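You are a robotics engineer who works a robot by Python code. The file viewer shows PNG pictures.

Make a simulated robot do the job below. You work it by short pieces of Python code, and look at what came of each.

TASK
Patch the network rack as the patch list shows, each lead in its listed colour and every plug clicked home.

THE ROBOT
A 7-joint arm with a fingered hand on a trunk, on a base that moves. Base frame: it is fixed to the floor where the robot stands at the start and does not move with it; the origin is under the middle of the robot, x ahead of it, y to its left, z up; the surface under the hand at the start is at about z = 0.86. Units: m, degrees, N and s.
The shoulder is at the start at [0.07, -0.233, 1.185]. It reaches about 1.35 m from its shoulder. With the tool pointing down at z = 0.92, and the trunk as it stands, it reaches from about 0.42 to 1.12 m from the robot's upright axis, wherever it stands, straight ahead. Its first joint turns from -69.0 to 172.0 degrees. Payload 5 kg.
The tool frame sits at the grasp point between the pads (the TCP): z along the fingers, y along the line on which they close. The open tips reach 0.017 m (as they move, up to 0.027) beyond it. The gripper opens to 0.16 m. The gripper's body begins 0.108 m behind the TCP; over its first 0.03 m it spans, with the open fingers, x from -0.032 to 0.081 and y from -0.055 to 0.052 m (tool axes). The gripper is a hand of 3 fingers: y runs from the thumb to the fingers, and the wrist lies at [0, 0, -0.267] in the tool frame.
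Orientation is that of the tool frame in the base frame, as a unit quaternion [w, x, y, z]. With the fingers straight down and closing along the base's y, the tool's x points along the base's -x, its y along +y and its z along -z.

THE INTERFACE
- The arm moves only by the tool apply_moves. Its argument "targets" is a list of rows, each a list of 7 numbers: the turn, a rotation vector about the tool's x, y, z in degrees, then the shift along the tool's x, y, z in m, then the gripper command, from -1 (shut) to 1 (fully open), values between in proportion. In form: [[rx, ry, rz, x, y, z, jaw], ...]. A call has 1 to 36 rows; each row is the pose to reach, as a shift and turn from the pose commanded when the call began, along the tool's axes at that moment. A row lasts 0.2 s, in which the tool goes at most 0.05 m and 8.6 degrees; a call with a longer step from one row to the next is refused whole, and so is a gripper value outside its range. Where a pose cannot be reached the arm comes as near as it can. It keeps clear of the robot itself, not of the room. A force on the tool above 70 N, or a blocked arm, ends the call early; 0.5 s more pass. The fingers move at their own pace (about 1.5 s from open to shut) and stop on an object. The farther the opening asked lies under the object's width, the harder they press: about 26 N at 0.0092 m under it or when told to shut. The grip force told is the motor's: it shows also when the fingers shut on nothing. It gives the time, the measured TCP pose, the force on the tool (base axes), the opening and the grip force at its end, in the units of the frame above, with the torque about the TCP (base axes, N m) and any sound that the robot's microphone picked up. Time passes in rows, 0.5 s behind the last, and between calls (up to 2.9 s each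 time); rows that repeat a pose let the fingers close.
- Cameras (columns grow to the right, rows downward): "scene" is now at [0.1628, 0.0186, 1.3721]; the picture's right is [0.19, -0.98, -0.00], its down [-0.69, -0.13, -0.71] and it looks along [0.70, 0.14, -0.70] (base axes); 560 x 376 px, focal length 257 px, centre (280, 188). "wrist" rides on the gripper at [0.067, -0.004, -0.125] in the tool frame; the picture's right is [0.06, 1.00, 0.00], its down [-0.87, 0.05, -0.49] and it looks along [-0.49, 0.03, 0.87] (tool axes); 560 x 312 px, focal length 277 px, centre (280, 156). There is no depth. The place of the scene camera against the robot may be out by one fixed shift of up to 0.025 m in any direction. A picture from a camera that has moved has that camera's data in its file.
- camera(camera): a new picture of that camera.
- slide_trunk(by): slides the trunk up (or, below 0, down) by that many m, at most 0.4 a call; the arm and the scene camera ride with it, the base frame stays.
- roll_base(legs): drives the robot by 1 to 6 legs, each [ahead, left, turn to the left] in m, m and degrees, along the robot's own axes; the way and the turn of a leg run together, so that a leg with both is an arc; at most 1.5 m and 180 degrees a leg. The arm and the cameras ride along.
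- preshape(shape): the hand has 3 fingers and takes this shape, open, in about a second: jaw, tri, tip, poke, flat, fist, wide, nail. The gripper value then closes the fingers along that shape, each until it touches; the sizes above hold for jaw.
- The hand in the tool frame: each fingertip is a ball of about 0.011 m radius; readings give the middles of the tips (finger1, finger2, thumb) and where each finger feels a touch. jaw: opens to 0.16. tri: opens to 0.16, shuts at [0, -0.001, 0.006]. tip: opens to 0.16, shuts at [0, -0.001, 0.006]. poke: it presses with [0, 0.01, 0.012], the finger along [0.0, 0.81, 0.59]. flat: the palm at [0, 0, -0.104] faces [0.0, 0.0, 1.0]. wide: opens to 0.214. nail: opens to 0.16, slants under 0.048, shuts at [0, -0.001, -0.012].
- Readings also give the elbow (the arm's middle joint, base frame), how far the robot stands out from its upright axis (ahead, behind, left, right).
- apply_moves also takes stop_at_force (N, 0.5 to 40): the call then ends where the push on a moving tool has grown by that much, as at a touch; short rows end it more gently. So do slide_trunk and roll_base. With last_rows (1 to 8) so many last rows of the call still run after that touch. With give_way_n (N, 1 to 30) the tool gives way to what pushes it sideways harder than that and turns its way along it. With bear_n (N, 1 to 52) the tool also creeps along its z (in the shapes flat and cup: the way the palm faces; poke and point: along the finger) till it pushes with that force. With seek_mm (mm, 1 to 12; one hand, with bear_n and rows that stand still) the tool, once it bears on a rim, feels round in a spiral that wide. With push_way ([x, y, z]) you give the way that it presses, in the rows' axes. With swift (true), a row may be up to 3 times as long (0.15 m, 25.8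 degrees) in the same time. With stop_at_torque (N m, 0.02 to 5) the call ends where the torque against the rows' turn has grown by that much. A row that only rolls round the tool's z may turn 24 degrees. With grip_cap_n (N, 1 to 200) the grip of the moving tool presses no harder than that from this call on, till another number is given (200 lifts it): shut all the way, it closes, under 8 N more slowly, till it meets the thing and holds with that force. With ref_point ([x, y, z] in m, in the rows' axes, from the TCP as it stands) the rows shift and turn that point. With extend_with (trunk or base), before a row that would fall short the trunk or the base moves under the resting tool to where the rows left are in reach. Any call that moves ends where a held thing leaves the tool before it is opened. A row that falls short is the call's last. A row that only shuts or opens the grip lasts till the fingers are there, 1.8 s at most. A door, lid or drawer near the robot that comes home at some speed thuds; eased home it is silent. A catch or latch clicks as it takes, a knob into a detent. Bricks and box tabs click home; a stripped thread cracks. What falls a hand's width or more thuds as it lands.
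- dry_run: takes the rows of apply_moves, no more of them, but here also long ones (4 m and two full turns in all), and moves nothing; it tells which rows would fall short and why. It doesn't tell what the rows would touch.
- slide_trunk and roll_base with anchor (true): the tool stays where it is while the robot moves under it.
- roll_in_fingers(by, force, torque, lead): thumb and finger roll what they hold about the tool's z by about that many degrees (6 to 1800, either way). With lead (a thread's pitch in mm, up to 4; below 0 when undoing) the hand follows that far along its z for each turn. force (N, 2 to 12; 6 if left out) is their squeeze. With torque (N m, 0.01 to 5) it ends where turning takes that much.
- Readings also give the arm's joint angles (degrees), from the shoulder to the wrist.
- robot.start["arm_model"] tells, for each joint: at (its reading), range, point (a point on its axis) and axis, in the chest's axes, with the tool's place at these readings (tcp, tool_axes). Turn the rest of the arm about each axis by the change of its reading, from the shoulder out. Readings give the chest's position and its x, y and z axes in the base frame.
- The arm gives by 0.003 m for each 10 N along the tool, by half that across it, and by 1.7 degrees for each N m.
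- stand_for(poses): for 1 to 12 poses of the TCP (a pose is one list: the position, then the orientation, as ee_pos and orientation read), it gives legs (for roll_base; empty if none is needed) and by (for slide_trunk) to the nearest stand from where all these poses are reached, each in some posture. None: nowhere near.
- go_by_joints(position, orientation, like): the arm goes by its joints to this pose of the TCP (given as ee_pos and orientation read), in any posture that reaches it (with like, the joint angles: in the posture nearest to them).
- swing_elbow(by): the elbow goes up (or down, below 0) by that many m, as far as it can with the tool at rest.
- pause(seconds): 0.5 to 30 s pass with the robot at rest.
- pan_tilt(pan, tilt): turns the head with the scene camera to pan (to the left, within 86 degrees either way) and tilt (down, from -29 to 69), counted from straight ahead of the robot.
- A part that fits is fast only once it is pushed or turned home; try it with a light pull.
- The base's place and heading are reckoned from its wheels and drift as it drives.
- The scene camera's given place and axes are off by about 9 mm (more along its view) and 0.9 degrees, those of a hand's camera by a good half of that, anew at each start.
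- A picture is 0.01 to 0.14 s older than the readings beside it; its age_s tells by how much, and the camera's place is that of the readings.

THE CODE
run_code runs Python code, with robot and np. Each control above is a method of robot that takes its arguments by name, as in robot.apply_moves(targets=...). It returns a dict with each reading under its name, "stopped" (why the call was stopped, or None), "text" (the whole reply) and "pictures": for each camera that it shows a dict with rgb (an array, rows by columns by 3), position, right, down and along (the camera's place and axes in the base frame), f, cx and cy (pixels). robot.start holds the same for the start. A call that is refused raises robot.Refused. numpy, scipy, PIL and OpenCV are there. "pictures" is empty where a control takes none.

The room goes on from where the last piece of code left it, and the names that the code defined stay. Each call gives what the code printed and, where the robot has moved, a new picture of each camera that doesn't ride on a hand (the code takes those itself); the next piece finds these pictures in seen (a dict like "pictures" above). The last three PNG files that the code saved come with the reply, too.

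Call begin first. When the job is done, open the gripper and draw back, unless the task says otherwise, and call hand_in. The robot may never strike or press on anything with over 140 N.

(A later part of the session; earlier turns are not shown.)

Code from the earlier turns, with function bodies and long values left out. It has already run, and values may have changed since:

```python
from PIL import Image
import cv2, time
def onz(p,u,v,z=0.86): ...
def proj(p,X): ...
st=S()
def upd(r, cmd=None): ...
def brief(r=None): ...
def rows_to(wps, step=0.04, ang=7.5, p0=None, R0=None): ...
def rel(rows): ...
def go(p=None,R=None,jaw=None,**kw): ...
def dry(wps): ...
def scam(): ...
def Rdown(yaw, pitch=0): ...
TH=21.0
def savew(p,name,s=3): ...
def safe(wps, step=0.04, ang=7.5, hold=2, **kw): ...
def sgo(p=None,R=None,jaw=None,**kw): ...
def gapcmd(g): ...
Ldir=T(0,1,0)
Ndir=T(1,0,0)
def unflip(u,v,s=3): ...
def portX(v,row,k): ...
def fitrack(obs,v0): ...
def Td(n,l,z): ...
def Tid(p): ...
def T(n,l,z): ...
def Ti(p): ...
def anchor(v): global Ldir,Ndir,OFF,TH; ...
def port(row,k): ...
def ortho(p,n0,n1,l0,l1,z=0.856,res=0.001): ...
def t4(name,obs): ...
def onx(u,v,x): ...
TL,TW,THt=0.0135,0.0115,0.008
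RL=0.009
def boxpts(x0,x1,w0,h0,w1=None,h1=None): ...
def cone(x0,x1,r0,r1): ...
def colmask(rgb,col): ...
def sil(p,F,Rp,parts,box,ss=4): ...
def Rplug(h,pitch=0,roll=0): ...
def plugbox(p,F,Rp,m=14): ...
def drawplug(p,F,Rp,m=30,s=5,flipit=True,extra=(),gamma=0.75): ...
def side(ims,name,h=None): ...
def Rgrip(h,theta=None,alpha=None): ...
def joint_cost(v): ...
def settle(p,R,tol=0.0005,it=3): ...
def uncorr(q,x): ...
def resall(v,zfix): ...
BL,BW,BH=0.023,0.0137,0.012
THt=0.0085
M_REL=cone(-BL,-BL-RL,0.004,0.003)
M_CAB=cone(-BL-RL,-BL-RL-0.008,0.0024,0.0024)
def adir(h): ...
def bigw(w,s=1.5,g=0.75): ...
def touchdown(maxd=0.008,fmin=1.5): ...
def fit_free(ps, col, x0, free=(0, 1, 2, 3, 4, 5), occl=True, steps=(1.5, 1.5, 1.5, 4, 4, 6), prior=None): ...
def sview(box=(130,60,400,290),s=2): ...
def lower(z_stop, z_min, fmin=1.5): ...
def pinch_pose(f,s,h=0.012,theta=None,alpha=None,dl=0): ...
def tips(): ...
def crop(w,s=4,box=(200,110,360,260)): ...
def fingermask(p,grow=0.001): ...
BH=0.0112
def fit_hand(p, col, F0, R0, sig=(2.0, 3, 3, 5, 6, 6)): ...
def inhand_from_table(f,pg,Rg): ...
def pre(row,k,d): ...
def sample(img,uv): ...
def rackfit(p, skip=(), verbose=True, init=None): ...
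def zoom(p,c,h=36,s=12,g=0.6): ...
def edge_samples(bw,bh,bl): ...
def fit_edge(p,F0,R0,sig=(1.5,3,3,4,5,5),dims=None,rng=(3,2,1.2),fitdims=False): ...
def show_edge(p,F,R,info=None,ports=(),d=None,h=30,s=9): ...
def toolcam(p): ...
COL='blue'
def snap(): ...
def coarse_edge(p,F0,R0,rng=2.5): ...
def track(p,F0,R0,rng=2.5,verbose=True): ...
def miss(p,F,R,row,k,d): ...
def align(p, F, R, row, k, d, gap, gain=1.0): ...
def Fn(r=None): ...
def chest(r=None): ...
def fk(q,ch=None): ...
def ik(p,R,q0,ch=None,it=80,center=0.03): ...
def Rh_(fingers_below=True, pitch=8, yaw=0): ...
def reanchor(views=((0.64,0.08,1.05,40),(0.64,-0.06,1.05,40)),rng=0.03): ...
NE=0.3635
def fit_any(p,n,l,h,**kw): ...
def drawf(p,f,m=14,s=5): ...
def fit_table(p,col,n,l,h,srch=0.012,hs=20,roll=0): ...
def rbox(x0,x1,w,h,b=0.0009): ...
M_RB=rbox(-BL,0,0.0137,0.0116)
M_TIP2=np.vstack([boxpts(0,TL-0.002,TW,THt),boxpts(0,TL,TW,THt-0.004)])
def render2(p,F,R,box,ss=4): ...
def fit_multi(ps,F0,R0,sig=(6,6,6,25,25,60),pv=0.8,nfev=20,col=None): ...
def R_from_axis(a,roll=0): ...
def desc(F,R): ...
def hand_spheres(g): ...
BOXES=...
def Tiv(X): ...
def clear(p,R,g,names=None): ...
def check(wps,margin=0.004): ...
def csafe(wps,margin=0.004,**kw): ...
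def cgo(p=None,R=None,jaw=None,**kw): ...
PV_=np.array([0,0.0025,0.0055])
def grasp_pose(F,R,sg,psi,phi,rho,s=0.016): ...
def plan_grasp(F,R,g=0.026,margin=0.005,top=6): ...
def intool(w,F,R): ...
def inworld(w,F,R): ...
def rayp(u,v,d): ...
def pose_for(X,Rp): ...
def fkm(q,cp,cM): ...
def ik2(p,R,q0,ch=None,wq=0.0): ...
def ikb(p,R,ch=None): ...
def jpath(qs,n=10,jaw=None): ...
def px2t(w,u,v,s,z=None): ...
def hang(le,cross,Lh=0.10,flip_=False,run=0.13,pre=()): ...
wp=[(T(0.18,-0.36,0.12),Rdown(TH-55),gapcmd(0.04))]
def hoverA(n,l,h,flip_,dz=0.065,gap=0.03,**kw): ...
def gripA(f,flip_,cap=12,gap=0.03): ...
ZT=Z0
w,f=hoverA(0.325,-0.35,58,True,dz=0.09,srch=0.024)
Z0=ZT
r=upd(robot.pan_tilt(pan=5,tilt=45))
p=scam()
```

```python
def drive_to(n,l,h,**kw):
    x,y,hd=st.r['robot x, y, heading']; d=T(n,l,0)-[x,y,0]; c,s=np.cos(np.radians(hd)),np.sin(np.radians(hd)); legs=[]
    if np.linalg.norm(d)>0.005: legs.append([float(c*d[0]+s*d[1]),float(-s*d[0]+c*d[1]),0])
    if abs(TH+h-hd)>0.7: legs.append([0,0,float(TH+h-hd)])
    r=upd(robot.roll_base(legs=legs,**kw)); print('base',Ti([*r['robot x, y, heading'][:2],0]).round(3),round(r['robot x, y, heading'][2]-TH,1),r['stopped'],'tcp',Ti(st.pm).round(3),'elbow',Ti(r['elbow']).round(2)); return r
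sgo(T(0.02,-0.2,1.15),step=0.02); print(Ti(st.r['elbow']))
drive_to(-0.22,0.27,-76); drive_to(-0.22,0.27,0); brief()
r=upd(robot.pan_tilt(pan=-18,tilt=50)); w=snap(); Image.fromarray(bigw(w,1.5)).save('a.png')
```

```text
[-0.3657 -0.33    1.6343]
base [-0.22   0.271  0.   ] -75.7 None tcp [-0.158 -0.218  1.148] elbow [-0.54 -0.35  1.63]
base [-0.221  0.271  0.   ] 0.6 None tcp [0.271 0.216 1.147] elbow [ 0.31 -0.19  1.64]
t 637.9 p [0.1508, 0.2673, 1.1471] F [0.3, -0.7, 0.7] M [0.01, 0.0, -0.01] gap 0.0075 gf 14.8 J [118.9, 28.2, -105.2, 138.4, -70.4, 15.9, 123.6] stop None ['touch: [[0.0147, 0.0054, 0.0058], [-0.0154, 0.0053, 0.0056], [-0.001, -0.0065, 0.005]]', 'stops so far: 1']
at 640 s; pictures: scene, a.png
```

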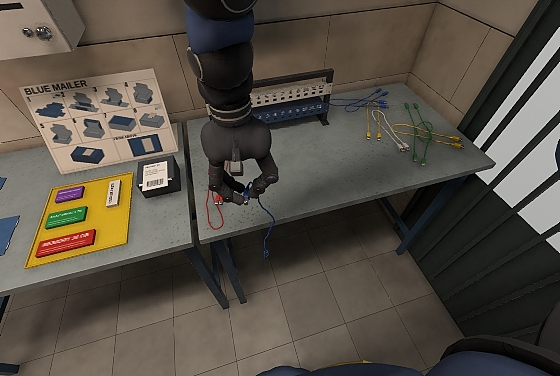

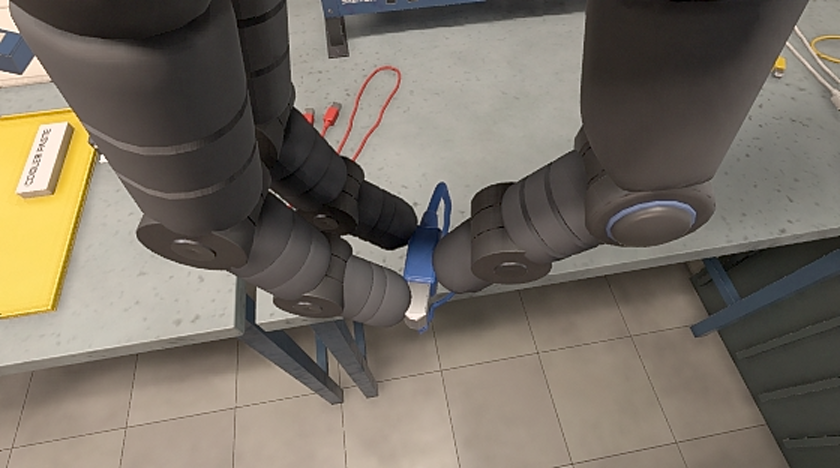

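```python
csafe([(T(0.30,0.02,1.17),Rdown(TH+90),-1),(T(0.33,0.02,1.17),Rdown(TH+180),-1),(T(0.52,0.02,1.13),Rdown(TH+180),-1),(T(0.66,0.02,1.02),Rdown(TH+180),-1),(T(0.68,0.02,0.94),Rdown(TH+180),-1)],step=0.02); brief()
w=snap(); side([bigw(w,1.5),sview((150,80,420,310))],'a.png',468)
```

```text
t 659.4 p [0.6031, 0.2338, 0.9386] F [0.4, 0.0, -0.6] M [0.02, 0.02, -0.01] gap 0.0078 gf 15.1 J [101.8, 29.0, -124.5, 79.9, -63.4, 14.4, -128.2] stop None ['mean force: [-0.11, -0.13, -0.65]', 'touch: [[0.0151, 0.0054, 0.0067], [-0.0149, 0.0054, 0.0046], [-0.002, -0.0058, 0.0051]]', "joints allow a turn about the tool's z of: [310.0, -50.0]", 'stops so far: 1']
at 660 s; pictures: scene, a.png
```

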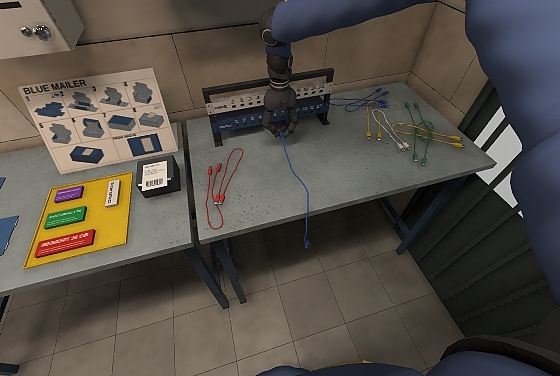

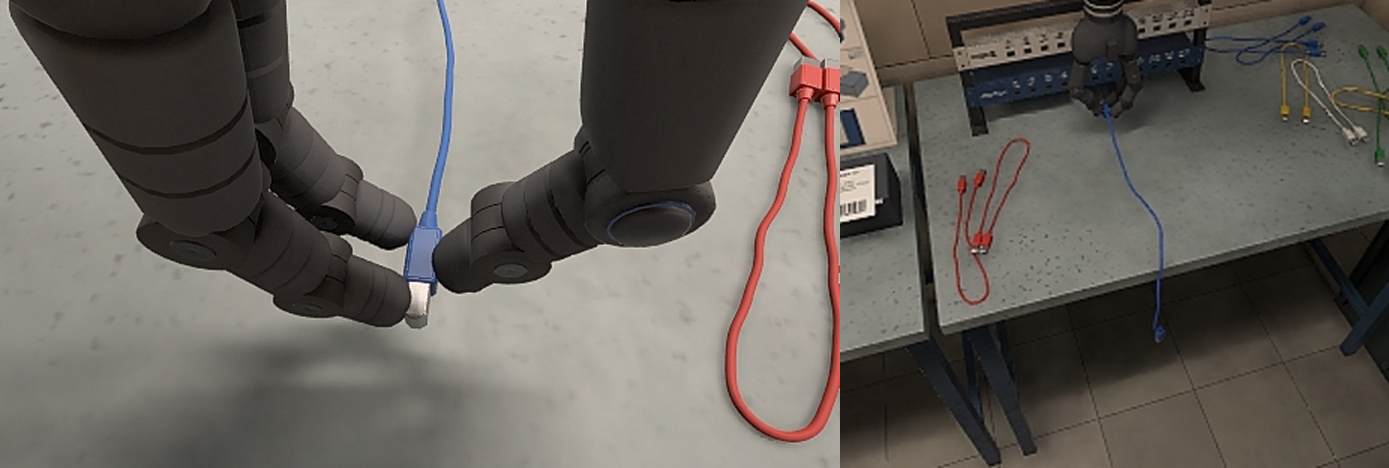

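```python
box=(200,110,400,290)
cgo(T(0.69,0.02,1.17),step=0.02); a=sview(box,2.5)
cgo(T(0.66,-0.08,1.0),step=0.02); cgo(T(0.66,-0.12,0.892),step=0.015); b=sview(box,2.5)
r=upd(robot.pause(seconds=6),(st.p,st.R)); c=sview(box,2.5)
side([a,b,c],'a.png')
```

```text
at 678 s; pictures: scene, a.png
```

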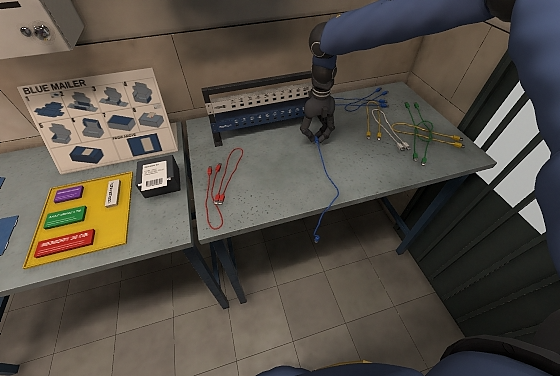

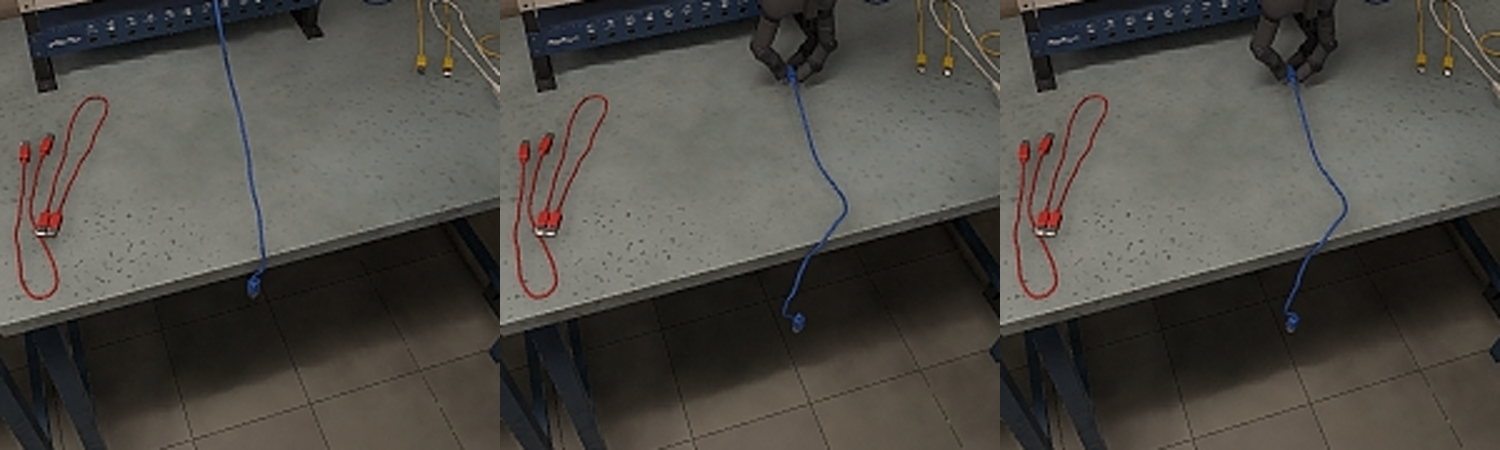

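```python
wp=[(T(0.66,-0.05,1.15),st.R,-1),(T(0.66,0.0,1.36),st.R,-1)]; print(dry(wp)); csafe(wp,step=0.02); a=sview((200,60,400,290),2)
cgo(T(0.66,-0.12,1.2),step=0.02); cgo(T(0.66,-0.22,0.895),step=0.02); b=sview((200,60,400,290),2)
side([a,b],'a.png')
```

```text
every row is in reach
fingertips at the last pose, as now bent (base frame): [[0.61, 0.203, 1.355], [0.583, 0.191, 1.355], [0.586, 0.223, 1.355]]
at 697 s; pictures: scene, a.png
```

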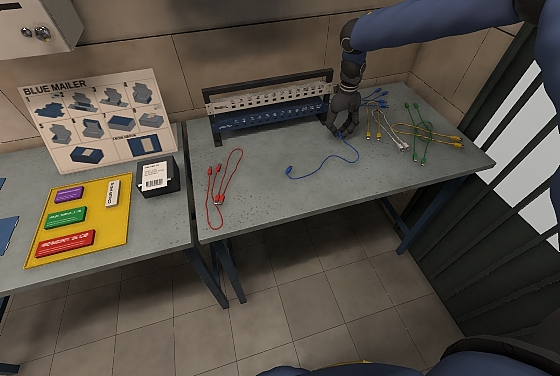

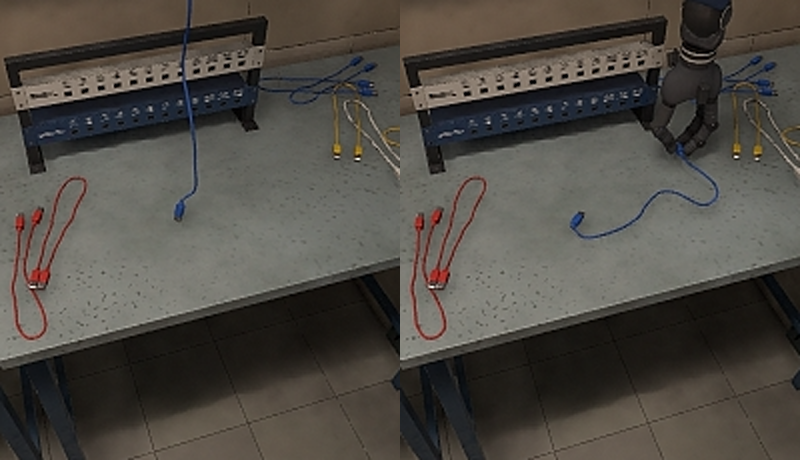

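```python
lower(Z0+0.024,Z0+0.012); go(jaw=gapcmd(0.03),hold=3); go(st.p+[0,0,0.08])
cgo(T(0.6,-0.1,1.05),Rdown(TH+90)); cgo(T(0.6,0.0,1.05),Rdown(TH))
ps=reanchor()
cgo(T(0.58,-0.08,1.08),Rdown(TH,-15),jaw=1); w=snap()
cgo(T(0.58,0.02,0.93),Rdown(TH,10),jaw=gapcmd(0.1)); w1=snap()
side([bigw(w,1.5),bigw(w1,1.5)],'a.png')
```

```text
coarse [2223.811    0.002   -0.004]
rack shift mm [-2.25 -3.77  0.66] n 17 P1 P2 P3 P4 P5 P6 P7 P8 S1 S2 S3 S4 S5 S6 S7 S8 S9  rms 0.27
rack shift mm [-3.22 -4.28  1.13] n 18 P4 P5 P6 P7 P8 P9 P10 P11 P12 S3 S4 S5 S6 S7 S8 S9 S10 S11  rms 0.28
rms 0.25 dz 0.0008
TH 20.77087353111793 OFF [-0.0268 -0.0309  0.    ] robot at [-0.2202  0.2672  0.    ]
at 723 s; pictures: scene, a.png
```

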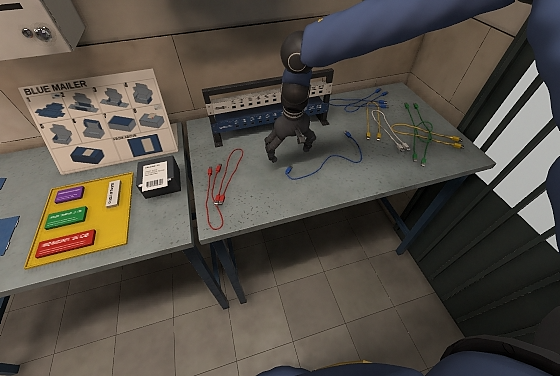

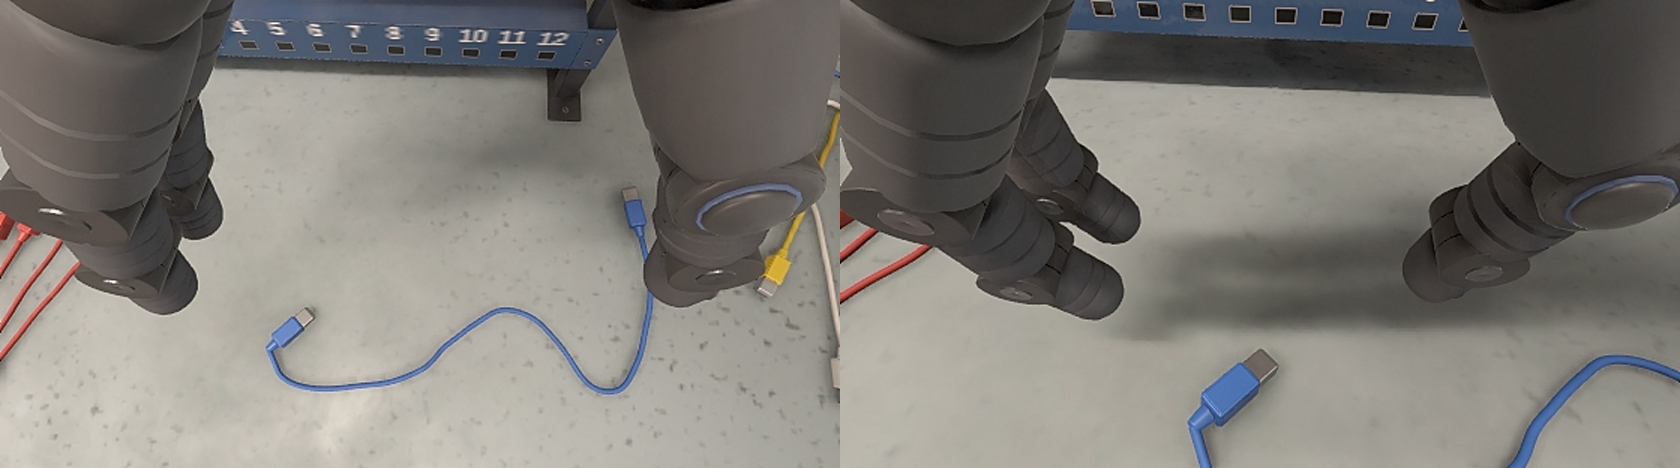

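```python
a=px2t(w,631,200,1.5); b=px2t(w,640,228,1.5); h=np.degrees(np.arctan2(*(a-b)[[1,0]])); print(a,h)
cgo(T(0.62,-0.15,1.0),Rdown(TH+100),jaw=gapcmd(0.03))
w,f=hoverA(a[0],a[1],h,True,srch=0.009); i0=drawf(w,f)
w1=gripA(f,True)
def to_edge(lh,Lh=0.06,top=1.33,n0=0.68):
    R=Rdown(TH); c=Ti(st.p)
    wp=[(T(min(c[0],0.68),c[1],1.0),st.R,-1),(T(n0,lh,1.2),Rdown(TH+90),-1),(T(n0,lh,top),Rdown(TH+30),-1),(T(0.56,lh,1.18),R,-1),(T(0.42,lh,1.0),R,-1),(T(NE-Lh,lh,0.90),R,-1),(T(NE-Lh+0.005,lh,0.862),R,-1)]
    t=dry(wp)
    if not t.startswith('every'): raise RuntimeError(t)
    csafe(wp,step=0.025,margin=0.002); return snap()
w2=to_edge(0.0)
side([i0,bigw(w2,1.5),sview((200,90,420,290))],'a.png',468)
```

```text
[ 0.6853 -0.2589  0.8656] 13.257956129238579
flat (0.6834, -0.2596, 11.7, 744.4, 0) side (0.6843, -0.2619, 6.2, 654.5, 90)
gripA z 0.8790 gap 0.0105 force 12.1 [True, True, True]
Traceback (most recent call last):
  File "code86", line 12, in <module>
    w2=to_edge(0.0)
  File "code86", line 10, in to_edge
    if not t.startswith('every'): raise RuntimeError(t)
                                  ^^^^^^^^^^^^^^^^^^^^^
RuntimeError: would fall short: row 13, 14, 15, 16, 17, 18, 19 (row 13: joint 3, 7 at its end (1 is at the shoulder); short by 0.034 m and 124.0 degrees; another posture of the arm reaches the last pose; with extend_with the robot looks for a place from which the rows are in reach)
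fingertips at the last pose, as now bent (base frame): [[0.243, 0.088, 0.856], [0.271, 0.098, 0.856], [0.268, 0.064, 0.858]]
at 741 s; pictures: scene
```

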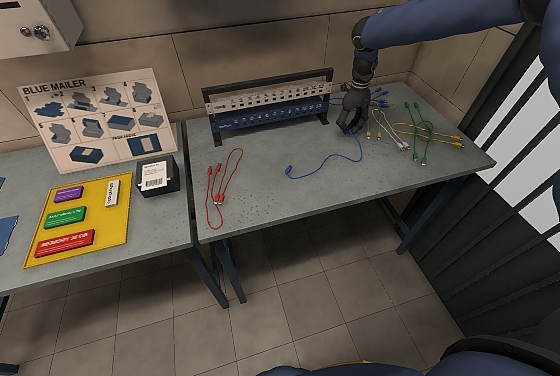

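```python
import inspect,time
print(st.r['text']); print(BOXES,PV_)
w=snap(); savew(w,'w.png') if False else None
```

```text
clock: 740.5
ee_pos: [0.6946, -0.037, 0.8926]
orientation: [0.001, 0.96, 0.281, -0.002]
force: [0.1, 0.3, -1.0]
mean force: [0.16, -0.41, 0.03]
moment: [-0.02, -0.02, -0.01]
finger_gap: 0.0105
gripper_force: 12.1
shape: jaw
fingertips: [[0.015, 0.0151, 0.0057], [-0.0156, 0.0146, 0.0068], [-0.0008, -0.016, 0.0037]]
touch: [[0.0138, 0.0067, 0.0076], [-0.0127, 0.0071, 0.008], [-0.0005, -0.0072, 0.0063]]
joint angles: [100.6, 43.5, -131.3, 70.3, -60.0, 17.8, -162.0]
elbow: [0.3545, -0.2343, 1.4486]
joints allow a turn about the tool's z of: [350.0, -10.0]
trunk travel left (down, up): [-0.786, 0.154]
robot x, y, heading: [-0.3274, 0.1408, 21.7]
stands out: [0.974, 0.28, 0.28, 0.704]
chest position: [-0.3195, 0.1372, 1.3934]
chest axes: [[0.929, 0.37, -0.0051], [-0.37, 0.929, 0.0052], [0.0067, -0.0029, 1.0]]
head pan, tilt: [-18.0, 50.0]
stops so far: 1
{'table': ([0.3635, -0.76, 0.828], [1.0, 1.6, 0.86]), 'switch': ([0.782, -0.245, 0.909], [1.0, 0.25, 0.958]), 'panel': ([0.782, -0.245, 0.993], [0.8220000000000001, 0.25, 1.042]), 'bar': ([0.784, -0.235, 1.068], [0.812, 0.24, 1.095]), 'postR': ([0.784, -0.235, 0.86], [0.812, -0.21, 1.09]), 'postL': ([0.784, 0.215, 0.86], [0.812, 0.24, 1.09]), 'wall': ([1.0, -1, 0], [2, 1.3, 3]), 'right': ([-1, -2, 0], [2, -0.75, 3]), 'cabinet': ([0.83, -0.12, 1.34], [1.1, 0.36, 2.2]), 'printer': ([0.55, 0.42, 0.86], [0.75, 0.57, 0.96]), 'mailer': ([0.77, 0.42, 0.86], [1, 0.9, 1.16]), 'mailbox': ([0.77, 0.57, 1.24], [1.1, 1.0, 2])} [0.     0.0025 0.0055]
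at 741 s; pictures: none, as the robot has not moved
```

```python
w=snap(); side([bigw(w),sview((0,0,560,376),2)],'a.png',752)
```

```text
at 741 s; pictures: none, as the robot has not moved
```

View a.png

```text
The path a.png is not an absolute path, it should start with `/`. Maybe you meant /a.png?
```

```python
import os; print(os.getcwd()); w=snap(); side([bigw(w),sview((0,0,560,376),2)],'a.png',752); print(robot.start['arm_model'])
```

```text
/workdir/runs/start0
{'at': [132.51, 9.39, -107.19, 87.35, -83.68, 41.96, 73.83], 'range': [[-66.0, 170.0], [-23.0, 147.0], [-147.0, 147.0], [2.0, 144.0], [-84.0, 84.0], [-115.0, 115.0], [-172.0, 172.0]], 'point': [[0.0647, -0.1432, 0.0011], [0.0647, -0.2311, 0.0012], [0.1867, -0.2584, 0.1142], [0.4833, -0.2865, 0.3734], [0.6577, 0.1019, 0.3641], [0.7188, 0.0841, 0.2946], [0.7192, 0.0839, 0.2396]], 'axis': [[0.0, -1.0, 0.0018], [0.679, -0.0013, -0.7341], [0.7243, -0.1619, 0.6702], [-0.6133, 0.2929, 0.7336], [0.709, -0.2052, 0.6747], [0.2786, 0.9604, -0.0006], [0.0078, -0.0029, -1.0]], 'slides': [False, False, False, False, False, False, False], 'tcp': [0.7208, 0.0833, 0.0278], 'tool_axes': [[-1.0, 0.0002, -0.0078], [0.0002, 1.0, -0.0029], [0.0078, -0.0029, -1.0]]}
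at 741 s; pictures: none, as the robot has not moved
```

View /workdir/runs/start0/a.png

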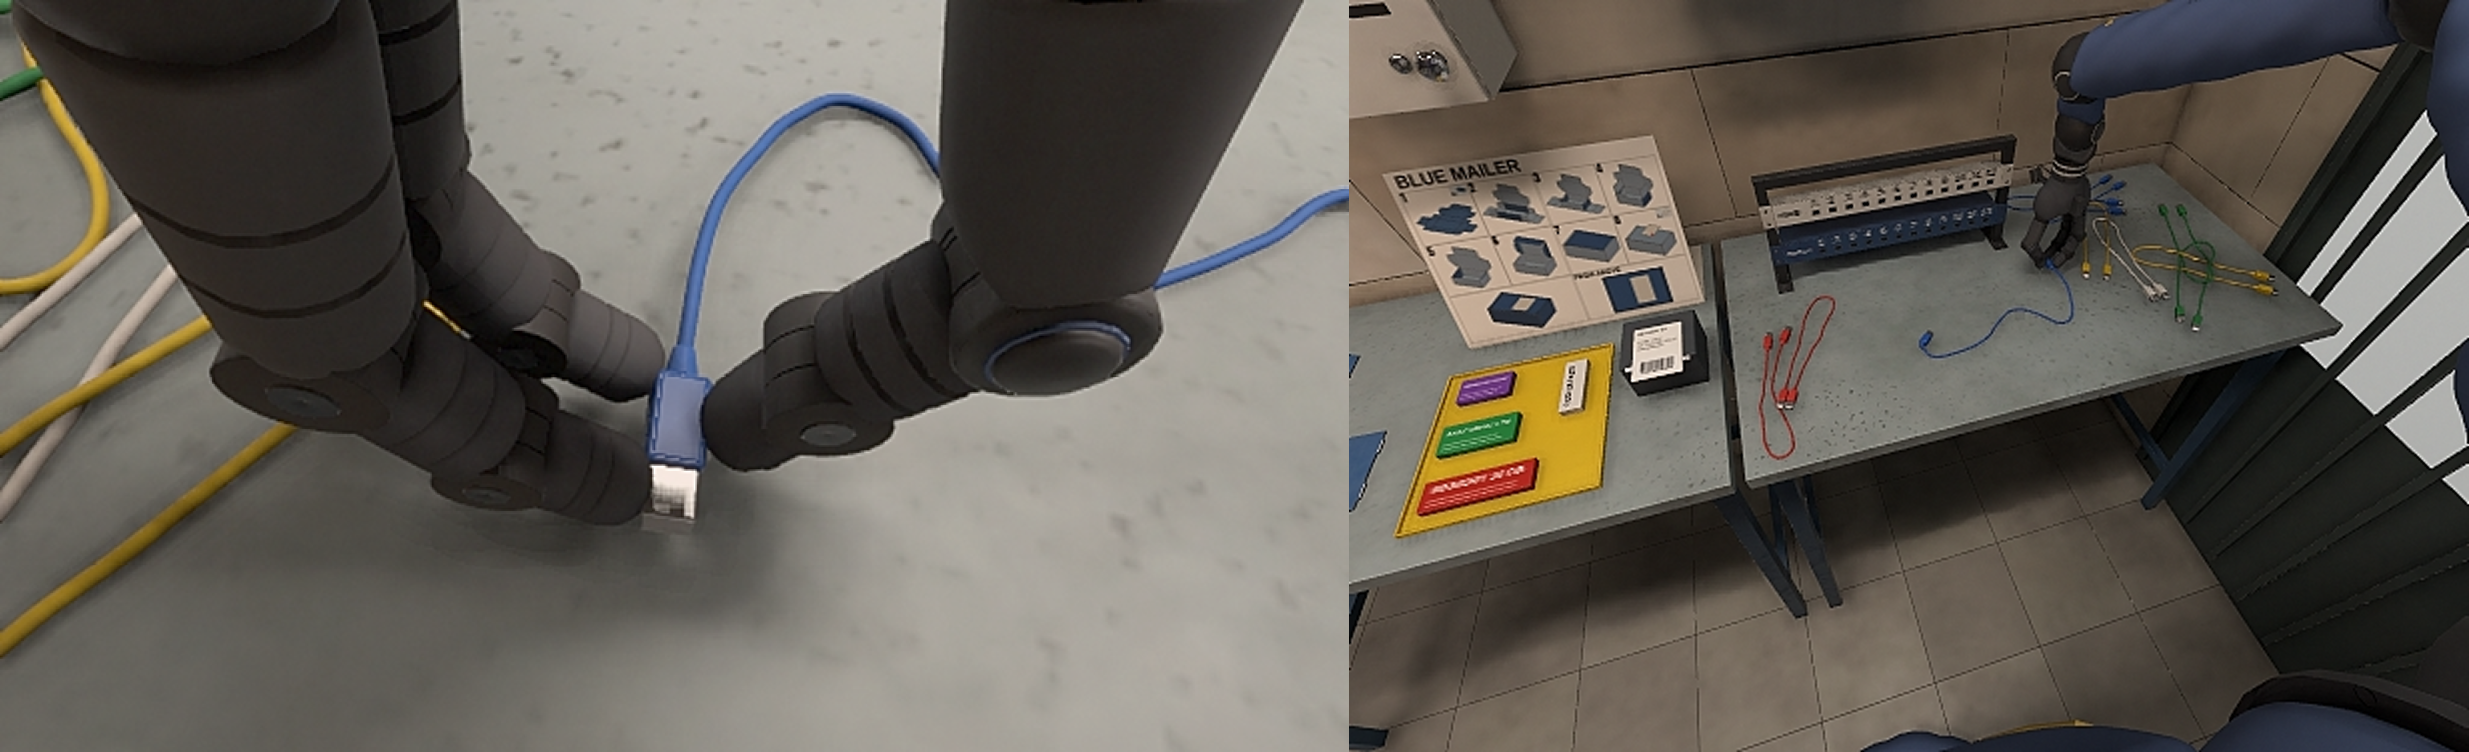

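```python
def edge_wp(lh,Lh=0.06,top=1.2,n0=0.66,yaw=0):
    R=Rdown(TH+yaw); c=Ti(st.p); y0=(np.degrees(np.arctan2(*(-Tid(st.R.apply([1,0,0])))[[1,0]]))+90)%360-90
    ya=y0+(yaw-y0)*0.45; yb=y0+(yaw-y0)*0.9
    return [(T(min(c[0],0.68),c[1],0.98),st.R,-1),(T(n0,(c[1]+lh)/2,top-0.05),Rdown(TH+ya),-1),(T(n0,lh,top),Rdown(TH+yb),-1),(T(0.54,lh,1.08),R,-1),(T(0.42,lh,0.96),R,-1),(T(NE-Lh,lh,0.90),R,-1),(T(NE-Lh+0.005,lh,0.862),R,-1)]
for top in (1.25,1.2,1.15,1.1):
    for lh in (0.0,-0.1):
        wp=edge_wp(lh,top=top); print(top,lh,len(rows_to(wp,0.1,20)),dry(wp)[:330],check(wp))
```

```text
1.25 0.0 19 would fall short: row 13, 14, 15, 16, 17, 18, 19 (row 13: joint 3, 7 at its end (1 is at the shoulder); short by 0.025 m and 129.0 degrees; another posture of the arm reaches the last pose; with extend_with the robot looks for a place from which the rows are in reach)
fingertips at the last pose, as now bent (base frame): [[0.24 (0.0238, 'panel', 0)
1.25 -0.1 19 would fall short: row 13, 14, 15, 16, 17, 18, 19 (row 13: joint 3, 7 at its end (1 is at the shoulder); short by 0.027 m and 141.0 degrees; another posture of the arm reaches the last pose; with extend_with the robot looks for a place from which the rows are in reach)
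fingertips at the last pose, as now bent (base frame): [[0.27 (0.0238, 'panel', 0)
1.2 0.0 18 would fall short: row 12, 13, 14, 15, 16, 17, 18 (row 12: joint 3, 7 at its end (1 is at the shoulder); short by 0.032 m and 134.0 degrees; another posture of the arm reaches the last pose; with extend_with the robot looks for a place from which the rows are in reach)
fingertips at the last pose, as now bent (base frame): [[0.24 (0.0238, 'panel', 0)
1.2 -0.1 18 would fall short: row 12, 13, 14, 15, 16, 17, 18 (row 12: joint 3, 7 at its end (1 is at the shoulder); short by 0.034 m and 146.0 degrees; another posture of the arm reaches the last pose; with extend_with the robot looks for a place from which the rows are in reach)
fingertips at the last pose, as now bent (base frame): [[0.27 (0.0238, 'panel', 0)
1.15 0.0 18 would fall short: row 12, 13, 14, 15, 16, 17, 18 (row 12: joint 3, 7 at its end (1 is at the shoulder); short by 0.026 m and 134.0 degrees; another posture of the arm reaches the last pose; with extend_with the robot looks for a place from which the rows are in reach)
fingertips at the last pose, as now bent (base frame): [[0.24 (0.0238, 'panel', 0)
1.15 -0.1 18 would fall short: row 12, 13, 14, 15, 16, 17, 18 (row 12: joint 3, 7 at its end (1 is at the shoulder); short by 0.028 m and 145.0 degrees; another posture of the arm reaches the last pose; with extend_with the robot looks for a place from which the rows are in reach)
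fingertips at the last pose, as now bent (base frame): [[0.27 (0.0238, 'panel', 0)
1.1 0.0 18 would fall short: row 12, 13, 14, 15, 16, 17, 18 (row 12: joint 3, 7 at its end (1 is at the shoulder); short by 0.023 m and 133.0 degrees; another posture of the arm reaches the last pose; with extend_with the robot looks for a place from which the rows are in reach)
fingertips at the last pose, as now bent (base frame): [[0.24 (0.0238, 'panel', 0)
1.1 -0.1 18 would fall short: row 12, 13, 14, 15, 16, 17, 18 (row 12: joint 3, 7 at its end (1 is at the shoulder); short by 0.025 m and 144.0 degrees; another posture of the arm reaches the last pose; with extend_with the robot looks for a place from which the rows are in reach)
fingertips at the last pose, as now bent (base frame): [[0.27 (0.0238, 'panel', 0)
at 741 s; pictures: scene
```

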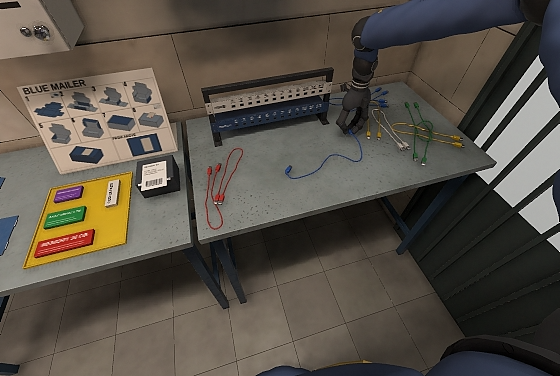

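```python
def dry(wps):
    rows=rel(rows_to(wps,0.1,20)[:36]); prev=np.zeros(3)
    for r in rows:
        v=np.array(r[:3]); a=np.linalg.norm(v)
        if a>1e-6:
            alt=v*(a-360)/a
            if np.linalg.norm(alt-prev)<np.linalg.norm(v-prev): v=alt
        r[:3]=map(float,v); prev=v
    return robot.dry_run(targets=rows)['text']
wp=edge_wp(0.0,top=1.25); t=dry(wp); print(t[:300])
if t.startswith('every'):
    csafe(wp[:4],step=0.025,margin=0.002); a=sview((100,40,420,300),2)
    csafe(wp[4:],step=0.02,margin=0.002); w=snap(); side([a,bigw(w),sview((100,40,420,300),2)],'a.png',520); brief()
```

```text
every row is in reach
fingertips at the last pose, as now bent (base frame): [[0.243, 0.088, 0.856], [0.271, 0.098, 0.856], [0.268, 0.064, 0.858]]
t 756.8 p [0.2601, 0.078, 0.8649] F [-0.7, -0.2, -0.2] M [0.0, -0.01, 0.0] gap 0.0111 gf 11.9 J [96.2, 50.0, -125.5, 129.1, -63.1, -15.7, 75.0] stop None ['mean force: [0.44, 0.13, -0.13]', 'touch: [[0.0129, 0.0061, 0.0073], [-0.0133, 0.0075, 0.0079], [-0.0008, -0.0084, 0.0061]]', "joints allow a turn about the tool's z of: [100.0, -250.0]", 'stops so far: 1']
at 757 s; pictures: scene
```

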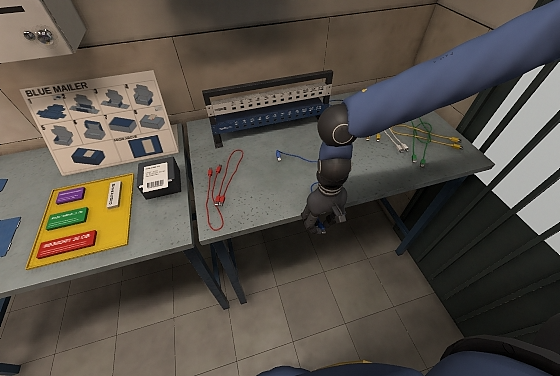

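View /workdir/runs/start0/a.png

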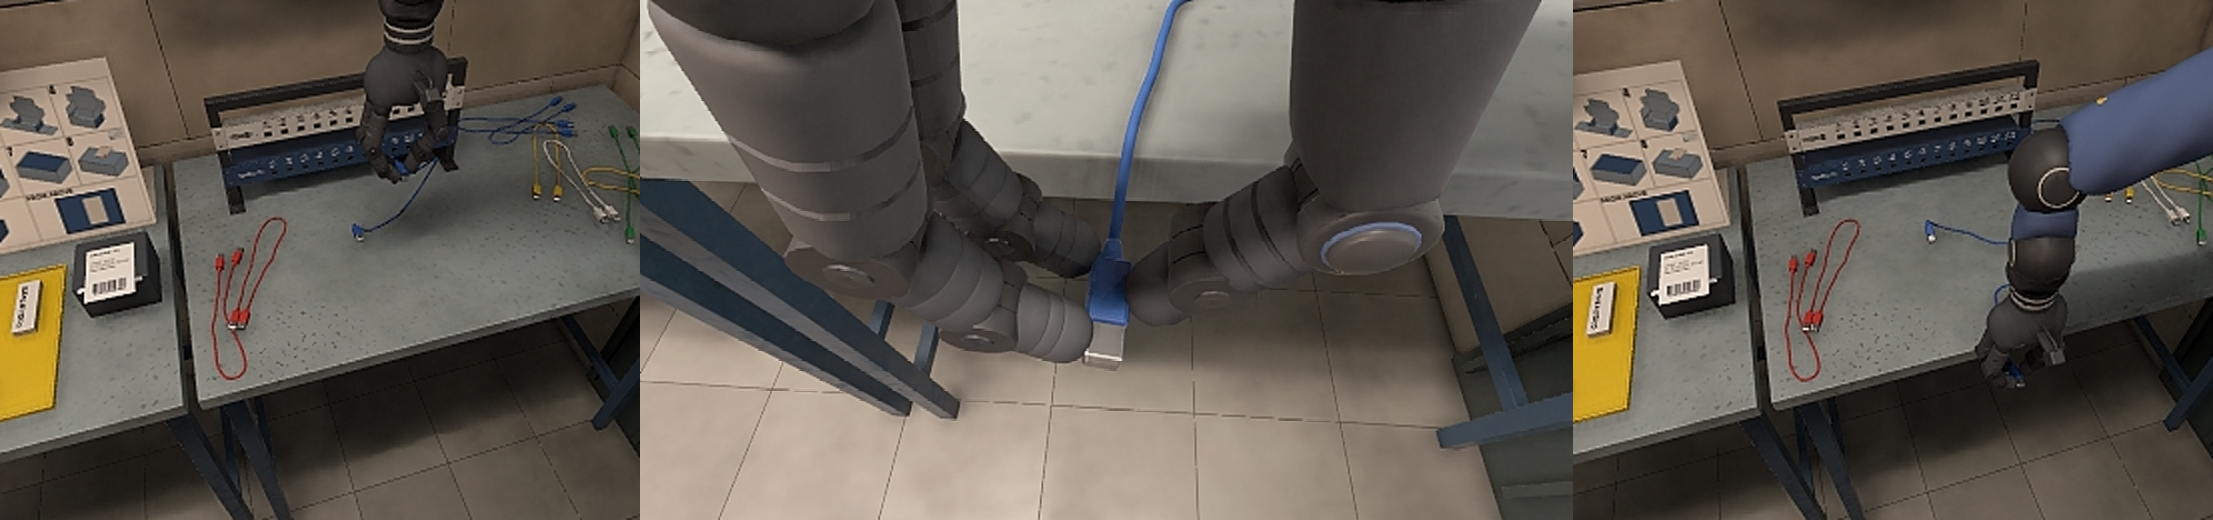

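```python
def side(ims,name,h=None):
    h=h or max(i.shape[0] for i in ims)
    im=np.hstack([cv2.resize(i,(int(i.shape[1]*h/i.shape[0]),h),interpolation=cv2.INTER_AREA) for i in ims])
    if im.shape[1]>1560: im=cv2.resize(im,(1560,int(h*1560/im.shape[1])),interpolation=cv2.INTER_AREA)
    Image.fromarray(im).save(name)
go(jaw=gapcmd(0.04),hold=3); go(st.p+[0,0,0.03],hold=3); w1=snap()
go(st.p-Ndir*0.04+Ldir*0.02,Rdown(TH+0,10),jaw=gapcmd(0.08),hold=3); w2=snap()
side([bigw(w1),bigw(w2)],'a.png')
```

```text
at 762 s; pictures: scene, a.png
```

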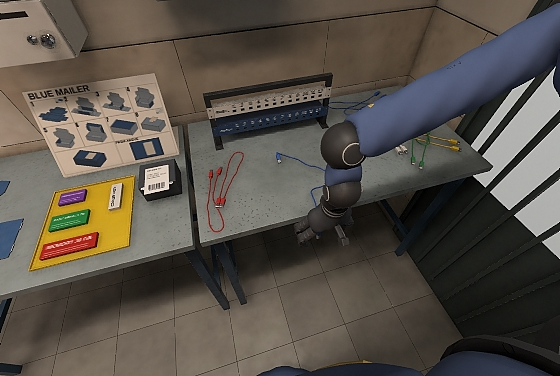

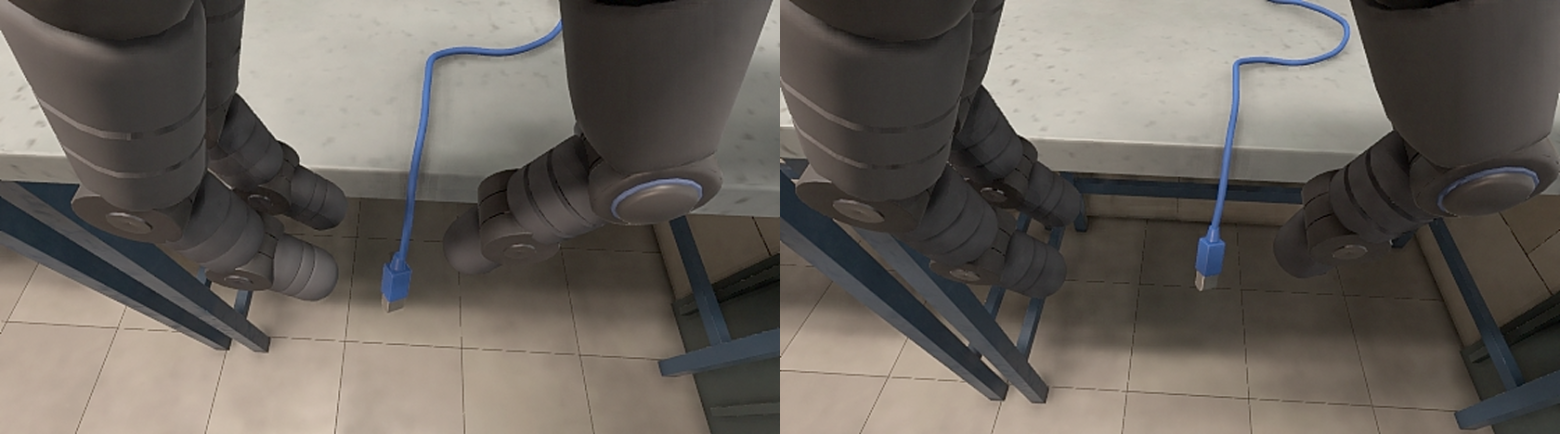

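```python
from scipy import ndimage as ndi
def blob(p,X,rad=0.04,col=None):
    m=colmask(p['rgb'],col or COL); m=cv2.resize(m,None,fx=3,fy=3,interpolation=cv2.INTER_LINEAR)>0.5
    d=cv2.GaussianBlur(cv2.distanceTransform(m.astype('u1'),cv2.DIST_L2,5),(0,0),6)
    u,v=proj(p,X)*3; r=rad*p['f']/((X-p['position'])@p['along'])*3
    yy,xx=np.mgrid[:d.shape[0],:d.shape[1]]; d[(xx-u)**2+(yy-v)**2>r*r]=0
    k=d>0.85*d.max(); return np.array([xx[k].mean()+.5,yy[k].mean()+.5])/3, d.max()/3
def tri_n(ps,uvs):
    A=np.zeros((3,3)); b=np.zeros(3)
    for p,(u,v) in zip(ps,uvs):
        d=p['along']+p['right']*(u-p['cx'])/p['f']+p['down']*(v-p['cy'])/p['f']; d/=np.linalg.norm(d); Q=np.eye(3)-np.outer(d,d); A+=Q; b+=Q@p['position']
    return np.linalg.solve(A,b)
def lookpose(C,yaw,pitch,back=0.035,dx=-0.005):
    R=Rdown(TH+yaw,pitch); return C-R.apply([dx,0,back]),R
def fit_hang(ps,C,h0=180):
    uv=[blob(p,C)[0] for p in ps]; C=tri_n(ps,uv); err=[np.linalg.norm(proj(p,C)-u).round(1) for p,u in zip(ps,uv)]
    ms=[colmask(p['rgb'],COL) for p in ps]; c=[]
    for h in range(h0-45,h0+46,15):
        for pt in range(-85,-14,10):
            R=Rplug(h,pt,0); F=C+R.apply([BL/2,0,0]); sc=0
            for p,m in zip(ps,ms):
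                box=plugbox(p,F,R,12); s=sil(p,F,R,[(M_REL,255),(M_RB,255),(M_CAB,255)],box,1); sc+=(s*(2*m[box[1]:box[3],box[0]:box[2]]-1)).sum()
            c.append((sc,h,pt))
    _,h,pt=max(c); out=[]
    for ro in(0,45,90,135):
        R=Rplug(h,pt,ro); F,R,cost,x=fit_multi(ps,C+R.apply([BL/2,0,0]),R,nfev=12); out.append((cost,F,R))
    out.sort(key=lambda a:a[0])
    print('tri err',err,'costs',[round(o[0],1) for o in out]); 
    for o in out[:2]: print(desc(o[1],o[2]))
    return out[0][1],out[0][2]
C=tri_n([w1,w2],[blob(p,T(0.33,0,0.82))[0] for p in(w1,w2)]); print(Ti(C))
V=[w1,w2]
for yaw in(50,-50):
    p,R=lookpose(C,yaw,12,0.06); print(clear(p,R,0.08),Ti(p))
    wp=[(p,R,gapcmd(0.08))]; print(check(wp))
```

```text
[ 0.3248 -0.0009  0.8005]
(-0.004432485497164584, 'table') [ 0.3136 -0.0142  0.8582]
(-0.0044, 'table', 12)
(-0.010833471887664, 'table') [0.3136 0.0124 0.8582]
(-0.0108, 'table', 12)
at 762 s; pictures: none, as the robot has not moved
```

```python
def views(C,yaws=(45,-45),pitch=22,back=0.07,g=0.07):
    V=[]
    for yaw in yaws:
        b=back
        while True:
            p,R=lookpose(C,yaw,pitch,b,0.0)
            if clear(p,R,g)[0]>0.012 and check([(p,R,gapcmd(g))])[0]>0.006: break
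            b+=0.01
            if b>0.16: raise RuntimeError('no view')
        csafe([(p,R,gapcmd(g))],hold=3); V.append(snap())
    return V
go(st.p+[0,0,0.01]-Ndir*0.01)
V=[w1,w2]+views(C)
t0=time.time(); F,R=fit_hang(V,C); print(time.time()-t0)
side([drawplug(p,F,R,25,5) for p in V],'a.png',400); side([bigw(p) for p in V[2:]],'b.png')
```

```text
tri err [np.float64(1.1), np.float64(0.3), np.float64(1.2), np.float64(0.8)] costs [np.float64(148.7), np.float64(150.2), np.float64(202.3), np.float64(258.7)]
centre [ 0.3211 -0.0012  0.8051] head 176 pitch -61 roll 153 h-axis [ 0.81  0.4  -0.43]
centre [ 0.3212 -0.001   0.8048] head 172 pitch -59 roll 39 h-axis [-0.58  0.71  0.4 ]
7.253504753112793
at 770 s; pictures: scene, a.png, b.png
```

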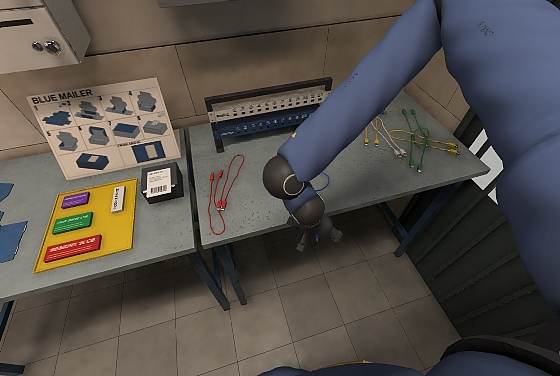

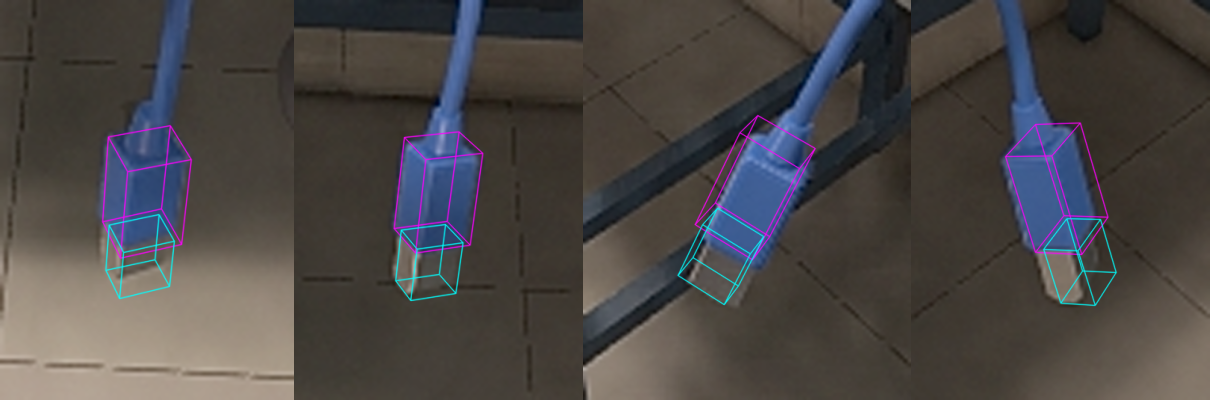

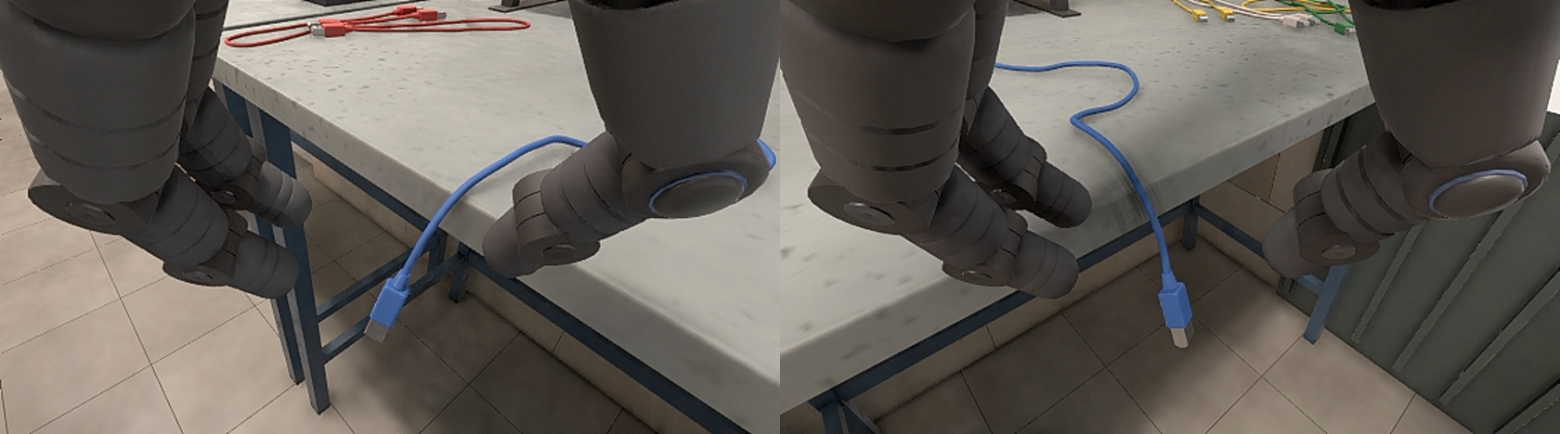

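```python
print(BL,BW,BH,TL,TW,THt,RL); print(M_REL[[0,10]],M_TIP2)
ims=[]
for p in V:
    u,v=proj(p,C).astype(int); im=p['rgb'][v-28:v+28,u-22:u+22][::-1,::-1]; ims.append(cv2.resize((255*(im/255.)**0.7).astype('u1'),None,fx=9,fy=9,interpolation=cv2.INTER_NEAREST))
side(ims,'a.png')
```

```text
0.023 0.0137 0.0112 0.0135 0.0115 0.0085 0.009
[[-0.023  0.004  0.   ]
 [-0.032  0.003  0.   ]] [[ 0.     -0.0057 -0.0043]
 [ 0.     -0.0057  0.0043]
 [ 0.      0.0057 -0.0043]
 [ 0.      0.0057  0.0043]
 [ 0.0115 -0.0057 -0.0043]
 [ 0.0115 -0.0057  0.0043]
 [ 0.0115  0.0057 -0.0043]
 [ 0.0115  0.0057  0.0043]
 [ 0.     -0.0057 -0.0023]
 [ 0.     -0.0057  0.0023]
 [ 0.      0.0057 -0.0023]
 [ 0.      0.0057  0.0023]
 [ 0.0135 -0.0057 -0.0023]
 [ 0.0135 -0.0057  0.0023]
 [ 0.0135  0.0057 -0.0023]
 [ 0.0135  0.0057  0.0023]]
at 770 s; pictures: a.png
```

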